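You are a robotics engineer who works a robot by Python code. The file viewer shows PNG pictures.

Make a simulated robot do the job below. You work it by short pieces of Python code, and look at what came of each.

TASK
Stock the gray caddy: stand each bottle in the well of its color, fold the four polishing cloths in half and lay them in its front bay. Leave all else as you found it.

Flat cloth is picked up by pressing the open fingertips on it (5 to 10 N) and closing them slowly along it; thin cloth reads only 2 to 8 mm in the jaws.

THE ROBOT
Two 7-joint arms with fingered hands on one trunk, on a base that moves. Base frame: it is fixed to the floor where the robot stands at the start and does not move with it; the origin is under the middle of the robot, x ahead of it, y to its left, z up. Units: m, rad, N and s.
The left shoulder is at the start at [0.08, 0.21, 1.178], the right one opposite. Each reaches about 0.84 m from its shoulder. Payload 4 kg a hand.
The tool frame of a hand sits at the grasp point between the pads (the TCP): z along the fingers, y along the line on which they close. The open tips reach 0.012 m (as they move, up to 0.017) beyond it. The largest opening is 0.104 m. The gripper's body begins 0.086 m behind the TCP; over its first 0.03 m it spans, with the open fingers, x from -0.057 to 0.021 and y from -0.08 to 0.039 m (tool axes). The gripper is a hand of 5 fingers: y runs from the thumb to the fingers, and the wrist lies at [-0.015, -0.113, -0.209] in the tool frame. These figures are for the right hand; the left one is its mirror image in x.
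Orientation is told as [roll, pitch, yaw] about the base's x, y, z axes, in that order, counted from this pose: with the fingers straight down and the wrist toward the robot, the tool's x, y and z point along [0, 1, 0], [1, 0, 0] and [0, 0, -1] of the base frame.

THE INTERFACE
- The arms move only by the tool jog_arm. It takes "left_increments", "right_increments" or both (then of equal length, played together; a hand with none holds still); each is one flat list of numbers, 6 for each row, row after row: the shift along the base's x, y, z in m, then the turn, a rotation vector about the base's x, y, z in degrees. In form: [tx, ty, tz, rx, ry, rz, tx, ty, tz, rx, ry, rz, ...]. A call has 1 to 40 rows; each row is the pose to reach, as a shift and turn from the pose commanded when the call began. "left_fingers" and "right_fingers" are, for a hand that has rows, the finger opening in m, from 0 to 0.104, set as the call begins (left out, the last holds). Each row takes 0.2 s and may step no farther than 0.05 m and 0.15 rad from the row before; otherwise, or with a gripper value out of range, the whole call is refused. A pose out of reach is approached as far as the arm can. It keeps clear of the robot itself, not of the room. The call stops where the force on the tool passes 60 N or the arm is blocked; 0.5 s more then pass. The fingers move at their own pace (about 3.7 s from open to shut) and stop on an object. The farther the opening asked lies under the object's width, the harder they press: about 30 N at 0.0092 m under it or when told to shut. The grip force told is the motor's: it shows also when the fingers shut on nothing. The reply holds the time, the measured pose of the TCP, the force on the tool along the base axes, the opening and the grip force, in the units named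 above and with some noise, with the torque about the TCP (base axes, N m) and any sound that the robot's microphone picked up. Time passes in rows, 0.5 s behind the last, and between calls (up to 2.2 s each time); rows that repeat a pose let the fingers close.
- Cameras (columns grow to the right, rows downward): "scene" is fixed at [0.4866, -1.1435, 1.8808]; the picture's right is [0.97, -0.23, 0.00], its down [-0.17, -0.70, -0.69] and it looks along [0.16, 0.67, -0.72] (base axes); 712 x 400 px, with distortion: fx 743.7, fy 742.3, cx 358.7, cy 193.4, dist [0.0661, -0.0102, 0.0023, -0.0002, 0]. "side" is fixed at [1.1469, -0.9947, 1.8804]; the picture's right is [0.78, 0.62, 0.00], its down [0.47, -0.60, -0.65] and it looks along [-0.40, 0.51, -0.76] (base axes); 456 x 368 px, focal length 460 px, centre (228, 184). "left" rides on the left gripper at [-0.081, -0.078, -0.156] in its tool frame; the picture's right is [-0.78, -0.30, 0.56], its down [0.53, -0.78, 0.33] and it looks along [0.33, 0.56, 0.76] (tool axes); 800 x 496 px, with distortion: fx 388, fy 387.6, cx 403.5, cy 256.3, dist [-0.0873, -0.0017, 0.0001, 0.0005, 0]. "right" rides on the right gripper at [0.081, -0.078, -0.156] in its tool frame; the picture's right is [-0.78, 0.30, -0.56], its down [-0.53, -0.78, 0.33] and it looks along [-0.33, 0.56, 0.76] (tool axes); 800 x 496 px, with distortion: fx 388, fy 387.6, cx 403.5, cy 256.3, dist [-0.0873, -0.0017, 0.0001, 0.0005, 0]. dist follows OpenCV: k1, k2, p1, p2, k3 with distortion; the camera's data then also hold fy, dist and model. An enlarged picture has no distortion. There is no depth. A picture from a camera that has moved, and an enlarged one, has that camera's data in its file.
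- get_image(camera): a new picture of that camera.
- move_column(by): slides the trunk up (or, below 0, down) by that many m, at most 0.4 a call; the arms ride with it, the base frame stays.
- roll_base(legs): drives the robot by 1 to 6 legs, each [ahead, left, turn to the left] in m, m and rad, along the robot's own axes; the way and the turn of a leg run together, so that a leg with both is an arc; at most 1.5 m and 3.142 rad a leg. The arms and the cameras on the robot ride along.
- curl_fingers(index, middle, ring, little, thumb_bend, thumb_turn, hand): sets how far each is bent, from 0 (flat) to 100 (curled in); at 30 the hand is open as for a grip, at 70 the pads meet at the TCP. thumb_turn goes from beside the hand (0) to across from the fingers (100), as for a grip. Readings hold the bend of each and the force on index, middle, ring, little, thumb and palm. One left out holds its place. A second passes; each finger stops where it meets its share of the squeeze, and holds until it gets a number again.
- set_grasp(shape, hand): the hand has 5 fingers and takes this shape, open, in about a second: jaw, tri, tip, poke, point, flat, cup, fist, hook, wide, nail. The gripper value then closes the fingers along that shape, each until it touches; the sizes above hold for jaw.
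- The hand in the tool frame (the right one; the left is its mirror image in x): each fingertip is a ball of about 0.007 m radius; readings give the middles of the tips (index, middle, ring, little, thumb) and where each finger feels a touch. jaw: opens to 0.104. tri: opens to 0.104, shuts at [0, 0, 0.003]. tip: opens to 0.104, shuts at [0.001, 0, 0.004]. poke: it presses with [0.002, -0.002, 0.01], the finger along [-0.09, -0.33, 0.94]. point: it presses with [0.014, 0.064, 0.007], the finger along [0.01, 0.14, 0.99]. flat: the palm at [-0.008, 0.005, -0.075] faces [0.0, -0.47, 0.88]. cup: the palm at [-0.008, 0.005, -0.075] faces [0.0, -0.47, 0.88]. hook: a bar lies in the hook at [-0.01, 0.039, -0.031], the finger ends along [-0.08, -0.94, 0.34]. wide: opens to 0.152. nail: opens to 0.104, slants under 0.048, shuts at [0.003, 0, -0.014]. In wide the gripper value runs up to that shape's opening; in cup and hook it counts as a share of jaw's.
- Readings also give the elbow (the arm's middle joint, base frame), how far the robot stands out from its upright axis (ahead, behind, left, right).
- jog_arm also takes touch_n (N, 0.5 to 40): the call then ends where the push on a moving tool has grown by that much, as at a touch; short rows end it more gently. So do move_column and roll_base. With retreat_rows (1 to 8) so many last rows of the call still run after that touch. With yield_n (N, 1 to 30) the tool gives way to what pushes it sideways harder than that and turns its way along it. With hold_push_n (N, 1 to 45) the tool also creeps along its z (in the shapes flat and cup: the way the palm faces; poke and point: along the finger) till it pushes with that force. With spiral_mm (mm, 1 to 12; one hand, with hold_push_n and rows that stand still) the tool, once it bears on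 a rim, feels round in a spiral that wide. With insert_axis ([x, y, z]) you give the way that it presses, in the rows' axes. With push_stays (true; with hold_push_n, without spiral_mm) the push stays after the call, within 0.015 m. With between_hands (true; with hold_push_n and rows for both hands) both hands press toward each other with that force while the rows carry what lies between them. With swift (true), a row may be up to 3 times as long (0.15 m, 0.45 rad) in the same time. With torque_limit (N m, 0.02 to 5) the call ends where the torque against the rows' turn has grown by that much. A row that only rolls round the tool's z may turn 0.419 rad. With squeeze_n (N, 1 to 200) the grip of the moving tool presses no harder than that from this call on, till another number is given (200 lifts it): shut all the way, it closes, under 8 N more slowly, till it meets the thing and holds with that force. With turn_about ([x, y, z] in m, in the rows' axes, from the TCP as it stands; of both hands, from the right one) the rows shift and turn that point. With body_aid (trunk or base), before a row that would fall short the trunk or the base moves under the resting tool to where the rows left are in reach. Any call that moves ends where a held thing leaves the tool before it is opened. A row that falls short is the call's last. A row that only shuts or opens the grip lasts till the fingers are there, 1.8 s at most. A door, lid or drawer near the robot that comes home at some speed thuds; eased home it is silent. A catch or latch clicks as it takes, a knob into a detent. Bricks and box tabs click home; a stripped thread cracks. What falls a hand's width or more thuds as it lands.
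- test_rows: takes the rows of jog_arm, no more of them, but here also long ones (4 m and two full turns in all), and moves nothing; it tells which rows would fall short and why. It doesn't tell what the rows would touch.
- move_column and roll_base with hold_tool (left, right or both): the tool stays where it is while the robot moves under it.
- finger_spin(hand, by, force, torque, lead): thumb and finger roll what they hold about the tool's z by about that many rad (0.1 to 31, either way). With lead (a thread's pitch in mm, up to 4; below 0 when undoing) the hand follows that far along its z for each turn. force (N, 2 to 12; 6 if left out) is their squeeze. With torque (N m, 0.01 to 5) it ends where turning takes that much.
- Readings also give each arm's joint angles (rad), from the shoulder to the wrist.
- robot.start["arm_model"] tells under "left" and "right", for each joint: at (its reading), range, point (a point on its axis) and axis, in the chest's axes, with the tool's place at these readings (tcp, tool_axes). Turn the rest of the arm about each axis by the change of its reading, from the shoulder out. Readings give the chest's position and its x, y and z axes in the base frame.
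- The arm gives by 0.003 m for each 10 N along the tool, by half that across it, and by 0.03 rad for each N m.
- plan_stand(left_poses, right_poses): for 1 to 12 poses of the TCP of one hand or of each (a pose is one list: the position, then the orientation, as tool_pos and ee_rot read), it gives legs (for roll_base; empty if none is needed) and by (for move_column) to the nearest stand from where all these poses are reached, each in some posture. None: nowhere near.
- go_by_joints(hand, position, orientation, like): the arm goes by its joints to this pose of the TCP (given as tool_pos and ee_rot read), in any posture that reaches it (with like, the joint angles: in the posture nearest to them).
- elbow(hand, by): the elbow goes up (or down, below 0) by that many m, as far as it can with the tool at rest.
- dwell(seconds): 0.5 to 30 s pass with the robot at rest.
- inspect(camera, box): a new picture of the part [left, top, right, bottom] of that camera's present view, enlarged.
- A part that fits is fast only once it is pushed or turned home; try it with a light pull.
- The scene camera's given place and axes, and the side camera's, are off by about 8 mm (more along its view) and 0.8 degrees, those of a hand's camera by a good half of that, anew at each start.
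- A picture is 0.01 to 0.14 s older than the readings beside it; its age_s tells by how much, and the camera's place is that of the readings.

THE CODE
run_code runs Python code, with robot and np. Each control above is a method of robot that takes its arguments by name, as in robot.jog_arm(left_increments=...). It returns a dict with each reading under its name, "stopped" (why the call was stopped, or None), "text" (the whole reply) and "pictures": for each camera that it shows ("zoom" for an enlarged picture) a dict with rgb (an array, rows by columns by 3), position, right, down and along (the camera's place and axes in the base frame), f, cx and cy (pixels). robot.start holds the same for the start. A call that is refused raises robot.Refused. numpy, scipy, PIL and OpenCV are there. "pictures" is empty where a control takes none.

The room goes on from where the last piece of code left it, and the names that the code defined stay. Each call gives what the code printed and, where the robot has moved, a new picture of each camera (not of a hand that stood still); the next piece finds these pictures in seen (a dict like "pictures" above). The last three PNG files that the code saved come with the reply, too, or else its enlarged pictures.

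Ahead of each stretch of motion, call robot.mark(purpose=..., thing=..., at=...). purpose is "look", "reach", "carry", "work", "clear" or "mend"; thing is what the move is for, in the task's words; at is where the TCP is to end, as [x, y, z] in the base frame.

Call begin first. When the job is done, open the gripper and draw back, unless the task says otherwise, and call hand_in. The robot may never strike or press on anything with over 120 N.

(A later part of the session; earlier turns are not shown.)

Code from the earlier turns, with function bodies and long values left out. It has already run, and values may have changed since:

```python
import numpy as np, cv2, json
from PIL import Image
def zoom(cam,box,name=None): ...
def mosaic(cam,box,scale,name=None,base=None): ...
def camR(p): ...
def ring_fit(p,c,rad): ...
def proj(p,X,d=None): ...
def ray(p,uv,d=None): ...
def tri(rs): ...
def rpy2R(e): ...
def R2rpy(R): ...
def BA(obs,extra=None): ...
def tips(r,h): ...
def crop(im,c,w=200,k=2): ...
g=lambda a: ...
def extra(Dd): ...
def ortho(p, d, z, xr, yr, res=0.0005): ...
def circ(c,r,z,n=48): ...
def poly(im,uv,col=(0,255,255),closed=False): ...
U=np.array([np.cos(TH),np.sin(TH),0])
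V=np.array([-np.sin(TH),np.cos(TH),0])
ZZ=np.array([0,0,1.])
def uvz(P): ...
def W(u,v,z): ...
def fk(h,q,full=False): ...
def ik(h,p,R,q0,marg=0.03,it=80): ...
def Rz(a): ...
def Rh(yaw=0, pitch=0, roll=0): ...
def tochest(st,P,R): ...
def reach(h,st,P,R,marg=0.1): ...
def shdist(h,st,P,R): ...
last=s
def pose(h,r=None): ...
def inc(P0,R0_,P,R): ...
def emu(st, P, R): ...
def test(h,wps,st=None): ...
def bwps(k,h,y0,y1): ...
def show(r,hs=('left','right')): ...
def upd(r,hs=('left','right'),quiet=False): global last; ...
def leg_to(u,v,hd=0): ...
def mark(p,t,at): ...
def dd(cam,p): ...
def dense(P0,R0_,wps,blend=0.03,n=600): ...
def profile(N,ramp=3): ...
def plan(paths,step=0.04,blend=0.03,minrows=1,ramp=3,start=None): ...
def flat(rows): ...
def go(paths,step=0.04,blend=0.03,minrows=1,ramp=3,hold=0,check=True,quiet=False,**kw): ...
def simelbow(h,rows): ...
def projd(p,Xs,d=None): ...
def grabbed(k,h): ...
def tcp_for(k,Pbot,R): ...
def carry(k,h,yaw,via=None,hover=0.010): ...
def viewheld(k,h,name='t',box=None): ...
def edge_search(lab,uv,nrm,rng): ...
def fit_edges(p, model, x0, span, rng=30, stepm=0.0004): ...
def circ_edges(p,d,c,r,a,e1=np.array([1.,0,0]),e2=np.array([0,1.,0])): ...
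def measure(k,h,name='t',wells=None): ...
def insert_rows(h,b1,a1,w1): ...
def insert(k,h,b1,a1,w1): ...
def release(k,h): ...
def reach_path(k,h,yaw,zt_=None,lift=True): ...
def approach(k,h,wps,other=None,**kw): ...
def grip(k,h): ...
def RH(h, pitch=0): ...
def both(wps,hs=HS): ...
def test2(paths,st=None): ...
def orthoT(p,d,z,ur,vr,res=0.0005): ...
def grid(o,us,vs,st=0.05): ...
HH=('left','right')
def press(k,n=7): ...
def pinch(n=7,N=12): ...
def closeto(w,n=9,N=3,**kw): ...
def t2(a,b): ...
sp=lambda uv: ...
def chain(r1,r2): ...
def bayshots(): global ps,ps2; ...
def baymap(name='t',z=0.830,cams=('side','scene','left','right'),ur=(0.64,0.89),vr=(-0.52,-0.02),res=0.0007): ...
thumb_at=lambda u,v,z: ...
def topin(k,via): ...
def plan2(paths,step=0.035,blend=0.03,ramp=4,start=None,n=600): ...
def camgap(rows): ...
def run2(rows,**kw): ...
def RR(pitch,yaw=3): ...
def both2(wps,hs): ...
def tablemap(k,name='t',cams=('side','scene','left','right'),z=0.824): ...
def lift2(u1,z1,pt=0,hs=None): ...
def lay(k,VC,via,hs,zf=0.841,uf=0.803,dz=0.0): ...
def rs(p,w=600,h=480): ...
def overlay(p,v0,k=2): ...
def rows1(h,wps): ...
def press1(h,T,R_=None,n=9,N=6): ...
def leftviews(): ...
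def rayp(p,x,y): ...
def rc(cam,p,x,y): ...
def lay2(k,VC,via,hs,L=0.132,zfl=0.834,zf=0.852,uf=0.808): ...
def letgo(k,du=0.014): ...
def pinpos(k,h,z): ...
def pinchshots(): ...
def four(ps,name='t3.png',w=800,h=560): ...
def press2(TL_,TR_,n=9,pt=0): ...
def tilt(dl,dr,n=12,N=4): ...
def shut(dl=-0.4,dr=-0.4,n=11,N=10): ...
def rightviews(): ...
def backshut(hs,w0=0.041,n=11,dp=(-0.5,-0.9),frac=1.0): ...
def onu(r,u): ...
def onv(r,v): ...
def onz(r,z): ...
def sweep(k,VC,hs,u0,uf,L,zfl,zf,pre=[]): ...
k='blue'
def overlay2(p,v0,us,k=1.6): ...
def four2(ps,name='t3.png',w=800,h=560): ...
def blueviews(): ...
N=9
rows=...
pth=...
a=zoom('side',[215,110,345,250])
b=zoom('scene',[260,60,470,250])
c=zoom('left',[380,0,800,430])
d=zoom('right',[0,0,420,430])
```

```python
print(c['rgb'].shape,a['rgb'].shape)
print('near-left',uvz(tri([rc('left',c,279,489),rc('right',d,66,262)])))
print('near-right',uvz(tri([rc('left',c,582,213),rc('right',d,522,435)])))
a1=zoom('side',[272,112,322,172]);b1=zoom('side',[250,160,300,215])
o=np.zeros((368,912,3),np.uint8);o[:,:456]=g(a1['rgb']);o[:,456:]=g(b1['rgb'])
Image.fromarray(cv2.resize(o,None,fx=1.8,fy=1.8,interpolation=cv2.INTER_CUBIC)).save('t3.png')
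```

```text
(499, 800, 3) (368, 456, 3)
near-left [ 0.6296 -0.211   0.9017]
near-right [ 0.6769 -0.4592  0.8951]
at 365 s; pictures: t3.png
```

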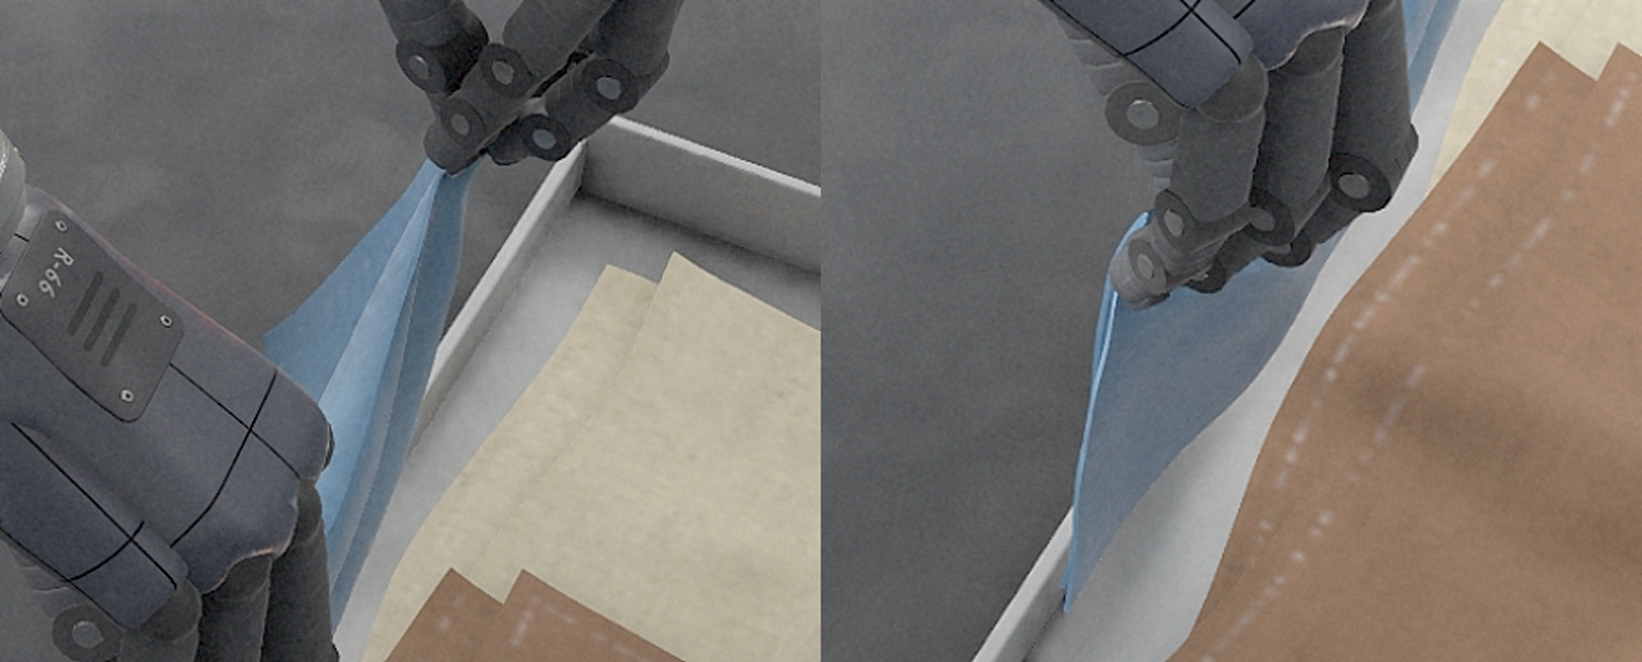

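```python
run2(plan2(sweep('blue',-0.337,0.102,0.694,0.813,0.125,(0.843,0.833),(0.864,0.852)),0.015,0.02,ramp=2))
baymap()
```

```text
rows 16 camera gap 0.059
t 368.3 stopped None base [0.3219, -0.4972, 0.152] chest z 1.2955
  left uvz [ 0.8129 -0.2355  0.8634] rpy [-0.4 -0.3 -6. ] F [-0.3, 0.1, -1.4] w 0.0 g 24.8 ff [0.1, 0.1, 0.1, 0.0, 0.1, 0.1] elb [ 0.4263 -0.3248  1.017 ] q [0.131, 0.449, 0.288, 1.262, 0.211, -1.129, -0.559]
  right uvz [ 0.8126 -0.4391  0.852 ] rpy [0.  0.  5.9] F [1.6, -1.4, -0.2] w 0.001 g 24.8 ff [0.0, 0.1, 0.1, 0.0, 0.0, 0.1] elb [ 0.5921 -0.7125  1.198 ] q [-0.216, 1.218, -1.895, 0.812, 0.785, -0.852, 1.417]
  >> left joints allow a turn about the tool's z of: [1.396, -2.269] | right joints allow a turn about the tool's z of: [0.698, -0.524]
at 368 s; pictures: scene, right, left, side, t.png
```

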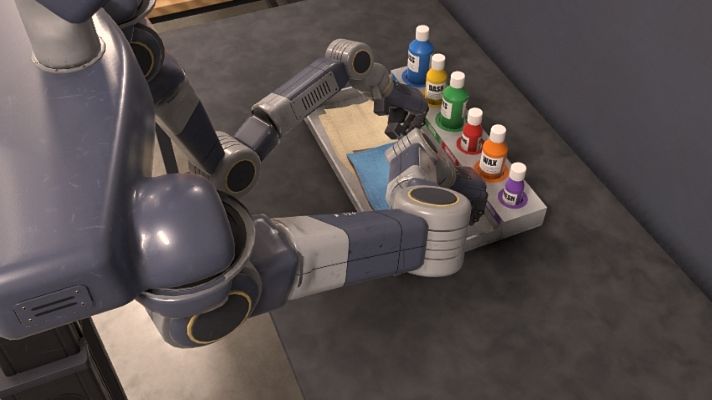

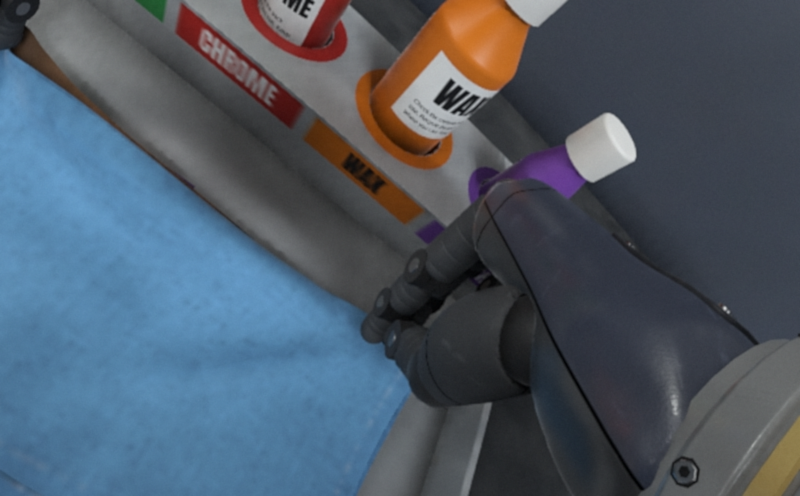

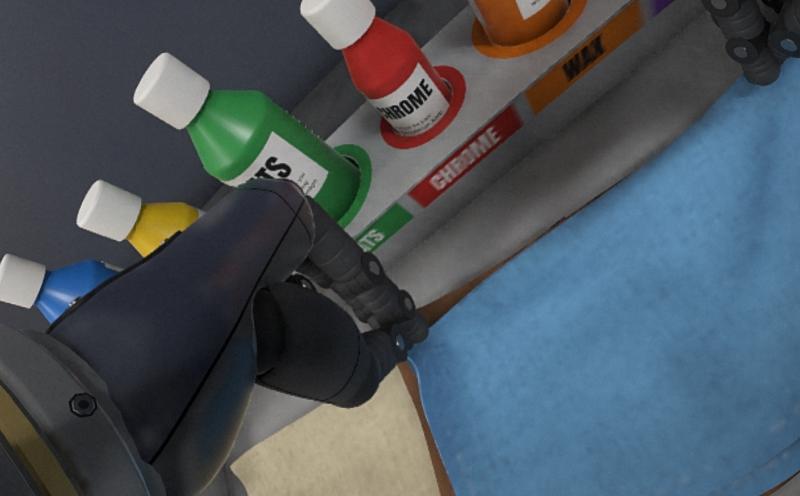

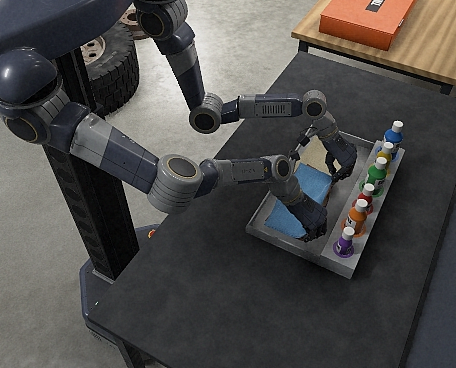

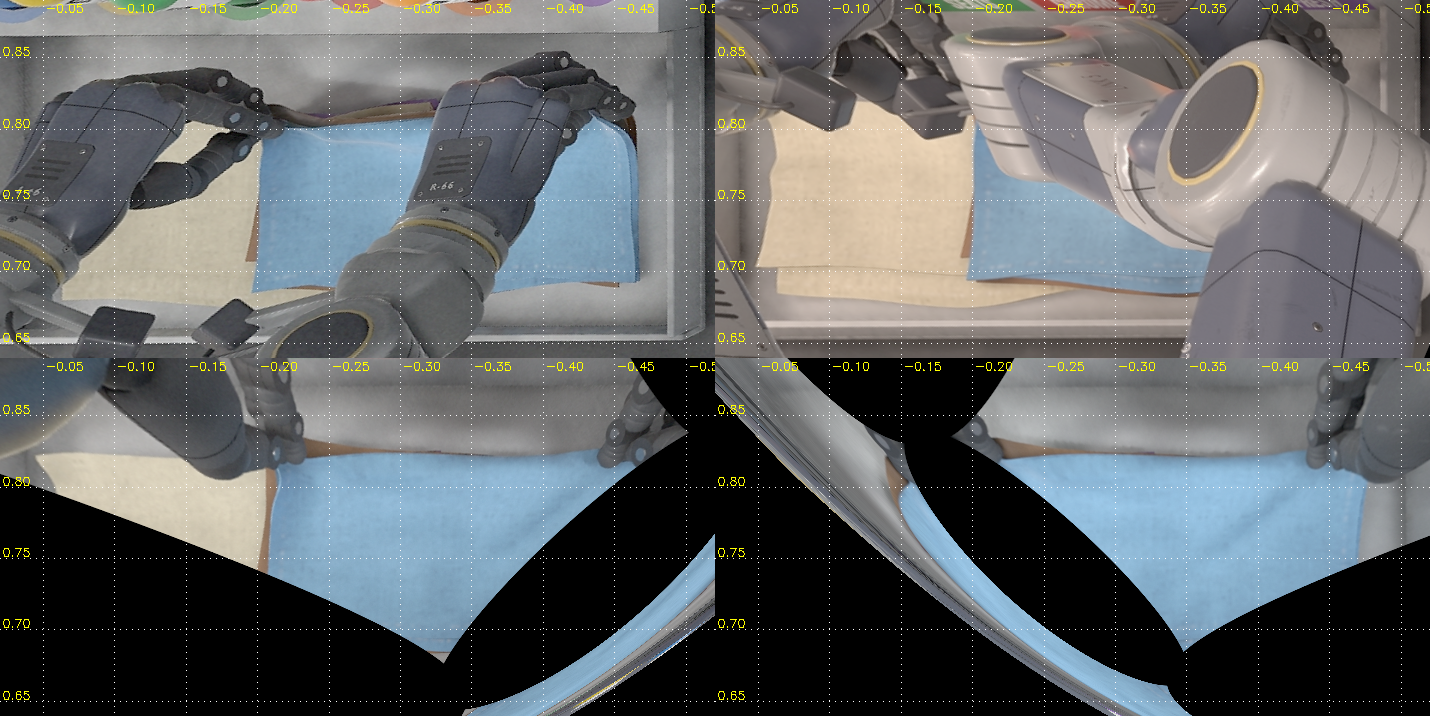

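```python
letgo('blue',du=0.010)
pinchshots()
```

```text
t 371.6 stopped None base [0.3219, -0.4972, 0.152] chest z 1.2963
  left uvz [ 0.8197 -0.2353  0.8993] rpy [-0.5 -0.3 -5.9] F [-0.4, 0.3, -2.0] w 0.0254 g 0.0 ff [0.2, 0.0, 0.1, 0.1, 0.0, 0.1] elb [ 0.4398 -0.323   1.024 ] q [0.133, 0.499, 0.278, 1.314, 0.188, -1.223, -0.524]
  right uvz [ 0.8198 -0.439   0.8882] rpy [ 0.  -0.1  5.8] F [1.0, -0.7, -1.3] w 0.0238 g 0.1 ff [0.1, 0.1, 0.1, 0.1, 0.0, 0.0] elb [ 0.5989 -0.7207  1.218 ] q [-0.183, 1.288, -1.876, 0.878, 0.831, -0.908, 1.381]
  >> left joints allow a turn about the tool's z of: [1.571, -2.269] | right joints allow a turn about the tool's z of: [0.873, -0.524]
at 372 s; pictures: scene, right, left, side, t2.png
```

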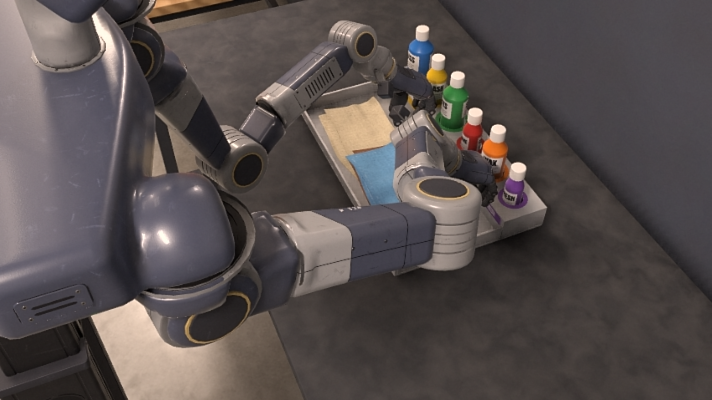

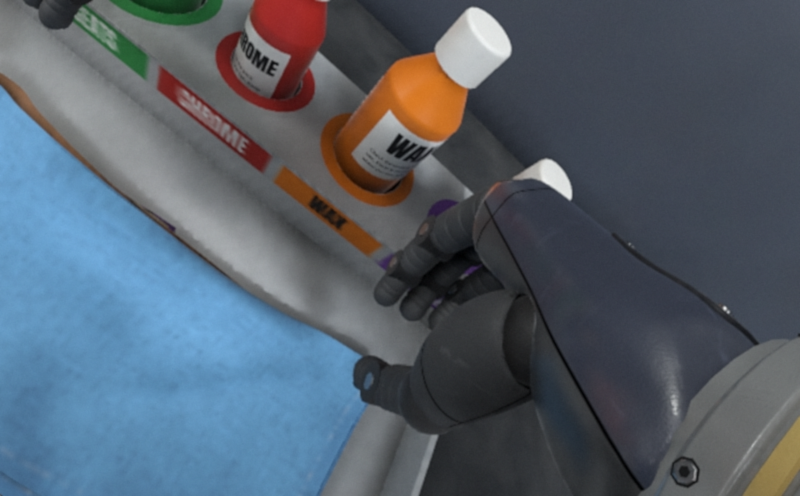

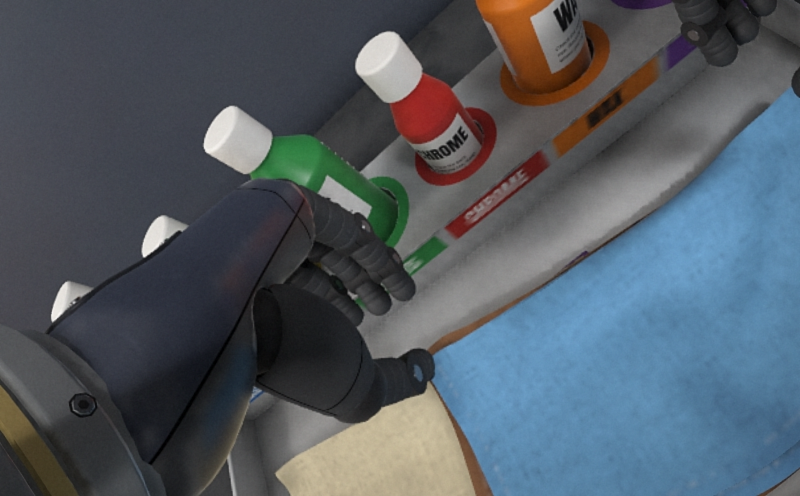

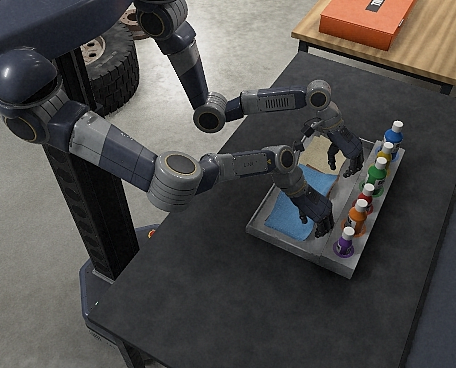

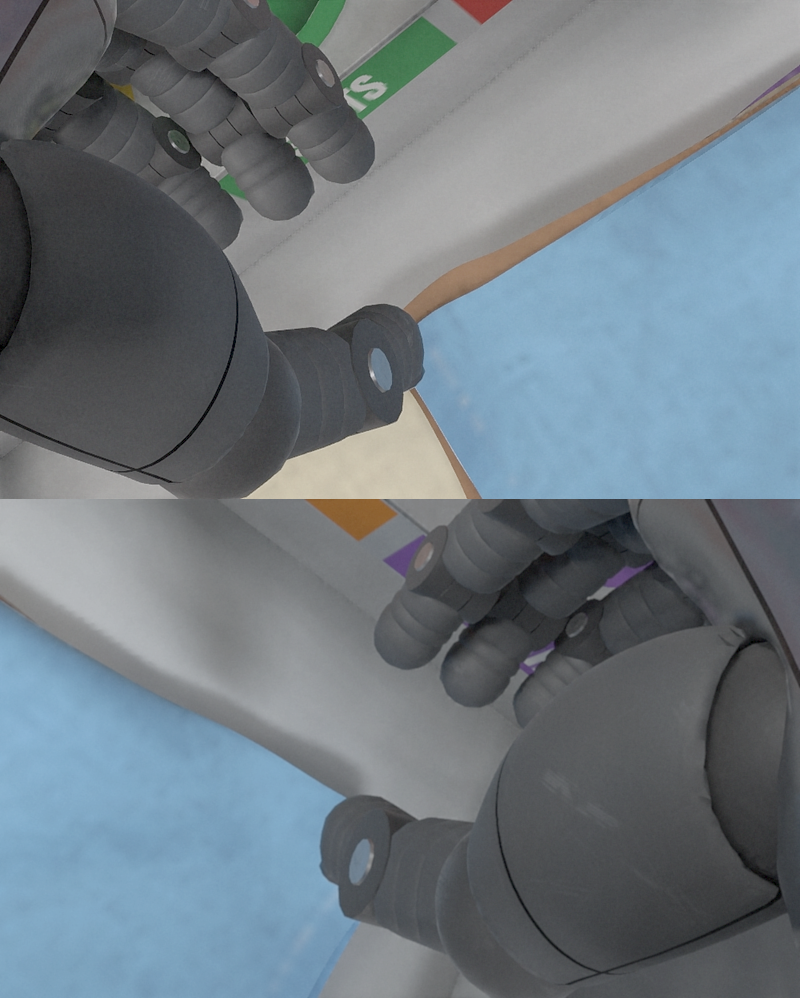

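```python
mark('clear','gray caddy',W(0.56,-0.70,1.0))
pth={'left':[(W(0.79,-0.238,0.935),RH('left')),(W(0.68,-0.29,0.99),RH('left')),(W(0.55,-0.37,1.0),RH('left'))],
     'right':[(W(0.79,-0.445,0.925),RH('right')),(W(0.68,-0.56,0.985),RH('right')),(W(0.56,-0.70,1.0),RH('right'))]}
run2(plan2(pth,0.035,0.04,ramp=4),left_fingers=0.08,right_fingers=0.08)
baymap(cams=('side','scene'),z=0.838)
p1=mosaic('side',[235,110,415,285],4.5);p2=mosaic('scene',[285,15,555,285],3)
Image.fromarray(g(p1['rgb'])).save('t2.png');Image.fromarray(g(p2['rgb'])).save('t3.png')
```

```text
rows 15 camera gap 0.061
t 375.7 stopped None base [0.3219, -0.4971, 0.152] chest z 1.2956
  left uvz [ 0.5505 -0.3695  1.0001] rpy [ 0.2  0.1 -6. ] F [0.7, -1.1, 0.2] w 0.0811 g 0.1 ff [0.0, 0.0, 0.0, 0.1, 0.0, 0.1] elb [ 0.2124 -0.3193  1.013 ] q [-0.136, -0.281, 0.058, 2.499, 0.021, -1.573, -0.005]
  right uvz [ 0.56   -0.6996  1.0001] rpy [-0.2  0.1  5.9] F [1.4, 0.6, -0.7] w 0.0818 g 0.1 ff [0.0, 0.1, 0.1, 0.0, 0.1, 0.1] elb [ 0.4805 -0.9993  1.329 ] q [0.902, 1.644, -2.192, 2.456, 0.41, -1.199, 1.808]
  >> left joints allow a turn about the tool's z of: [0.873, -0.873] | right joints allow a turn about the tool's z of: [1.396, -0.175]
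at 376 s; pictures: scene, right, left, side, t.png, t2.png, t3.png
```

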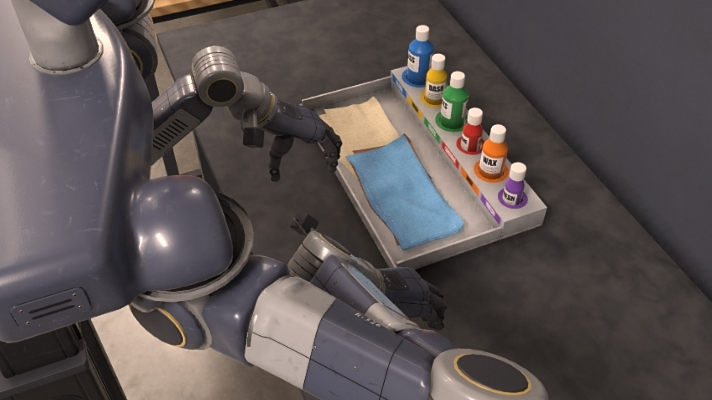

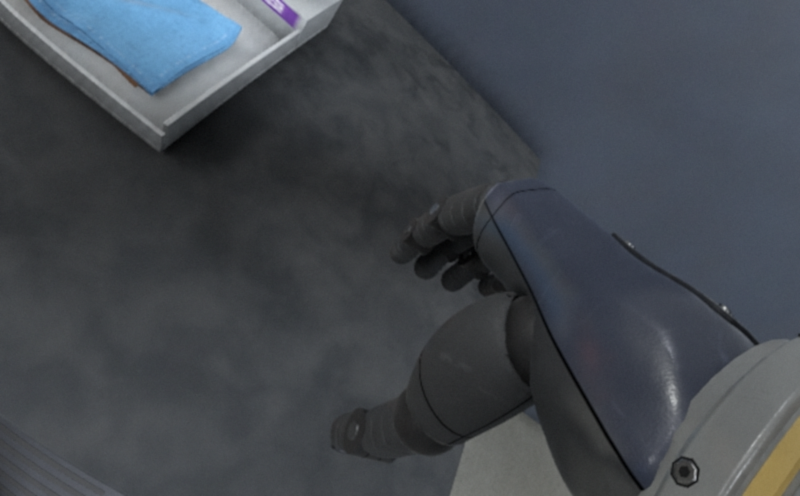

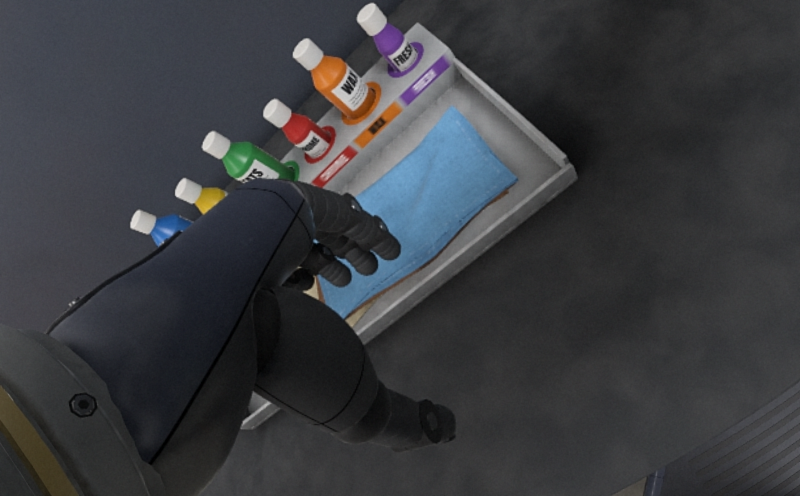

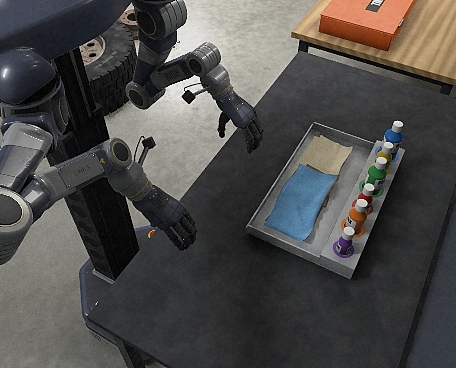

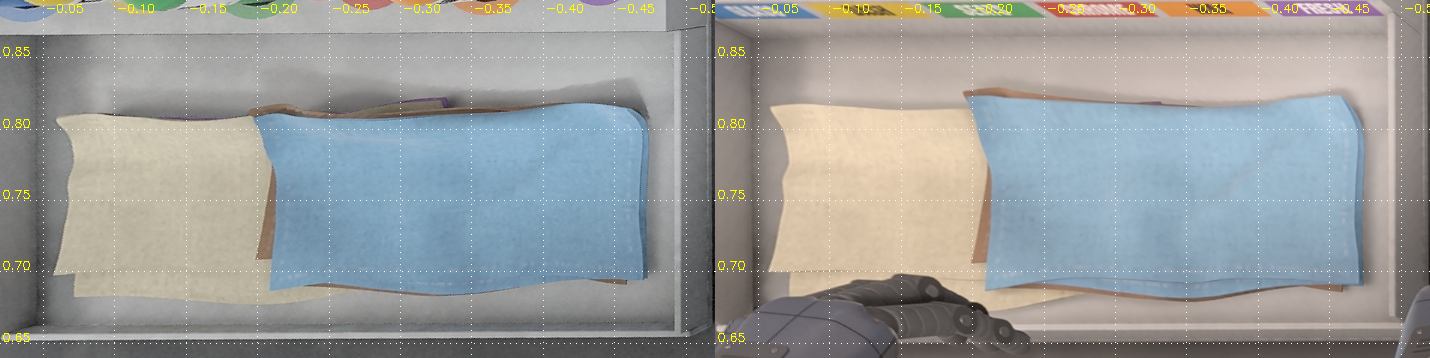

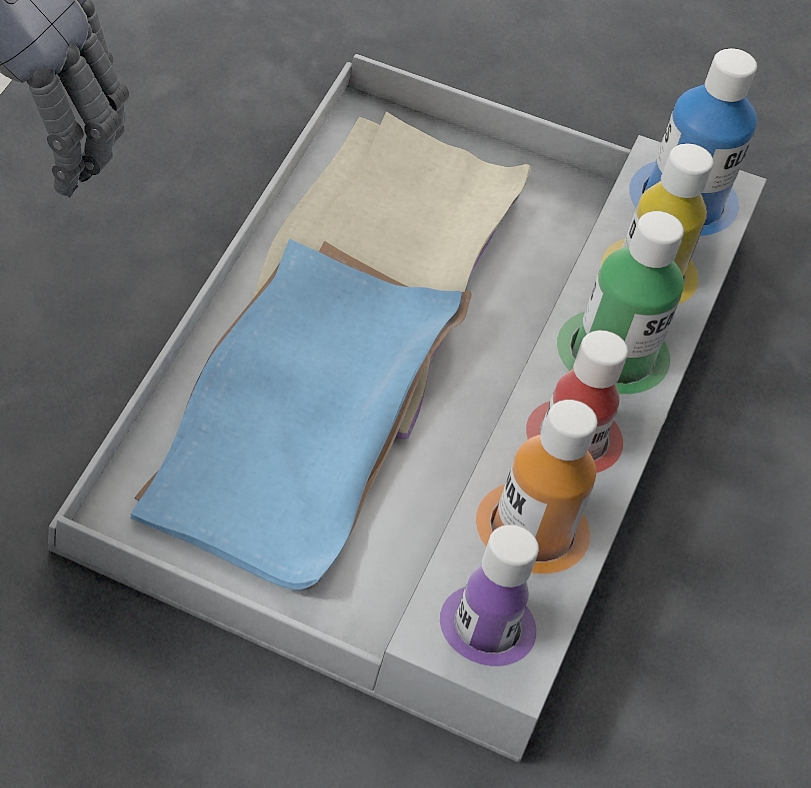

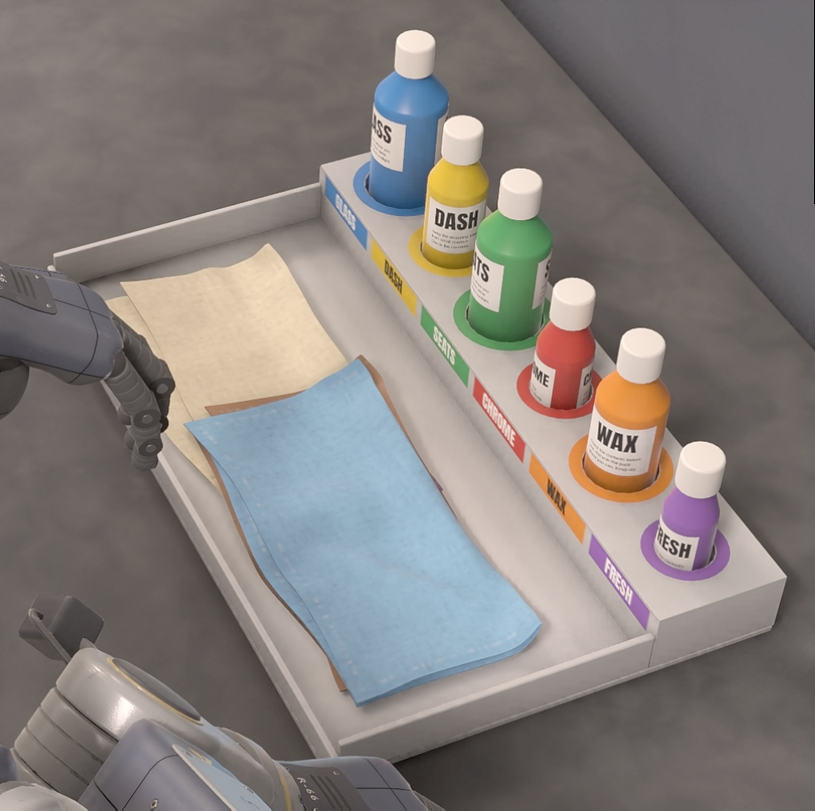

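```python
ims=[]
for cam in('scene','side'):
    p0=robot.start['pictures'][cam]['rgb'];p1=robot.get_image(camera=cam)['pictures'][cam]['rgb']
    row=np.hstack([p0,p1]);ims.append(cv2.resize(row,(1424,int(row.shape[0]*1424/row.shape[1]))))
Image.fromarray(np.vstack(ims)).save('t3.png')
```

```text
at 376 s; pictures: t3.png
```

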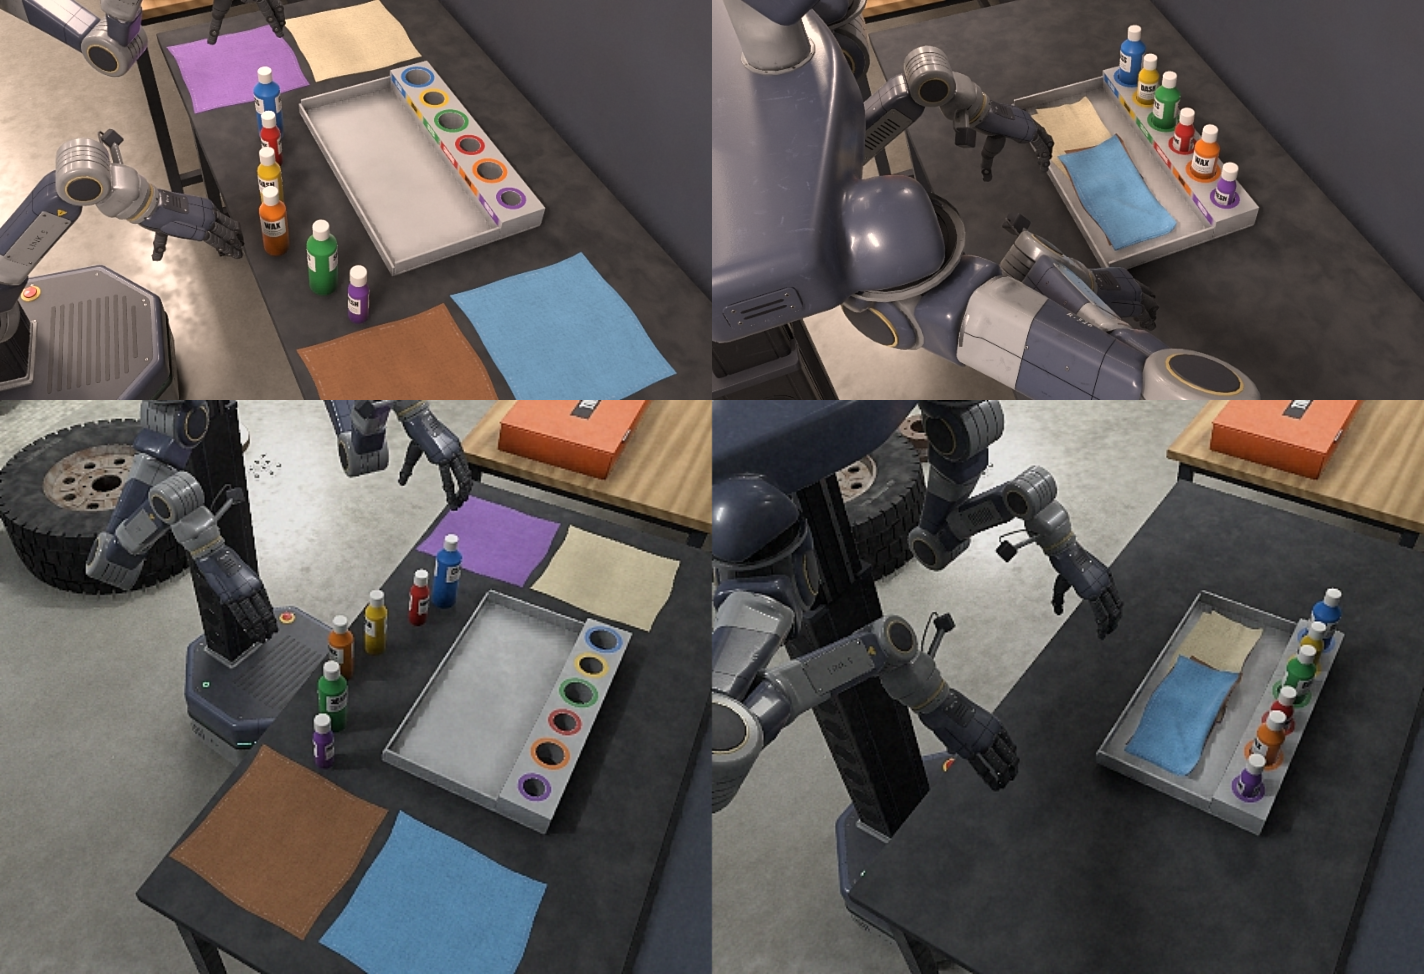

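Request:
hand_in()

```text
Handed in.
```

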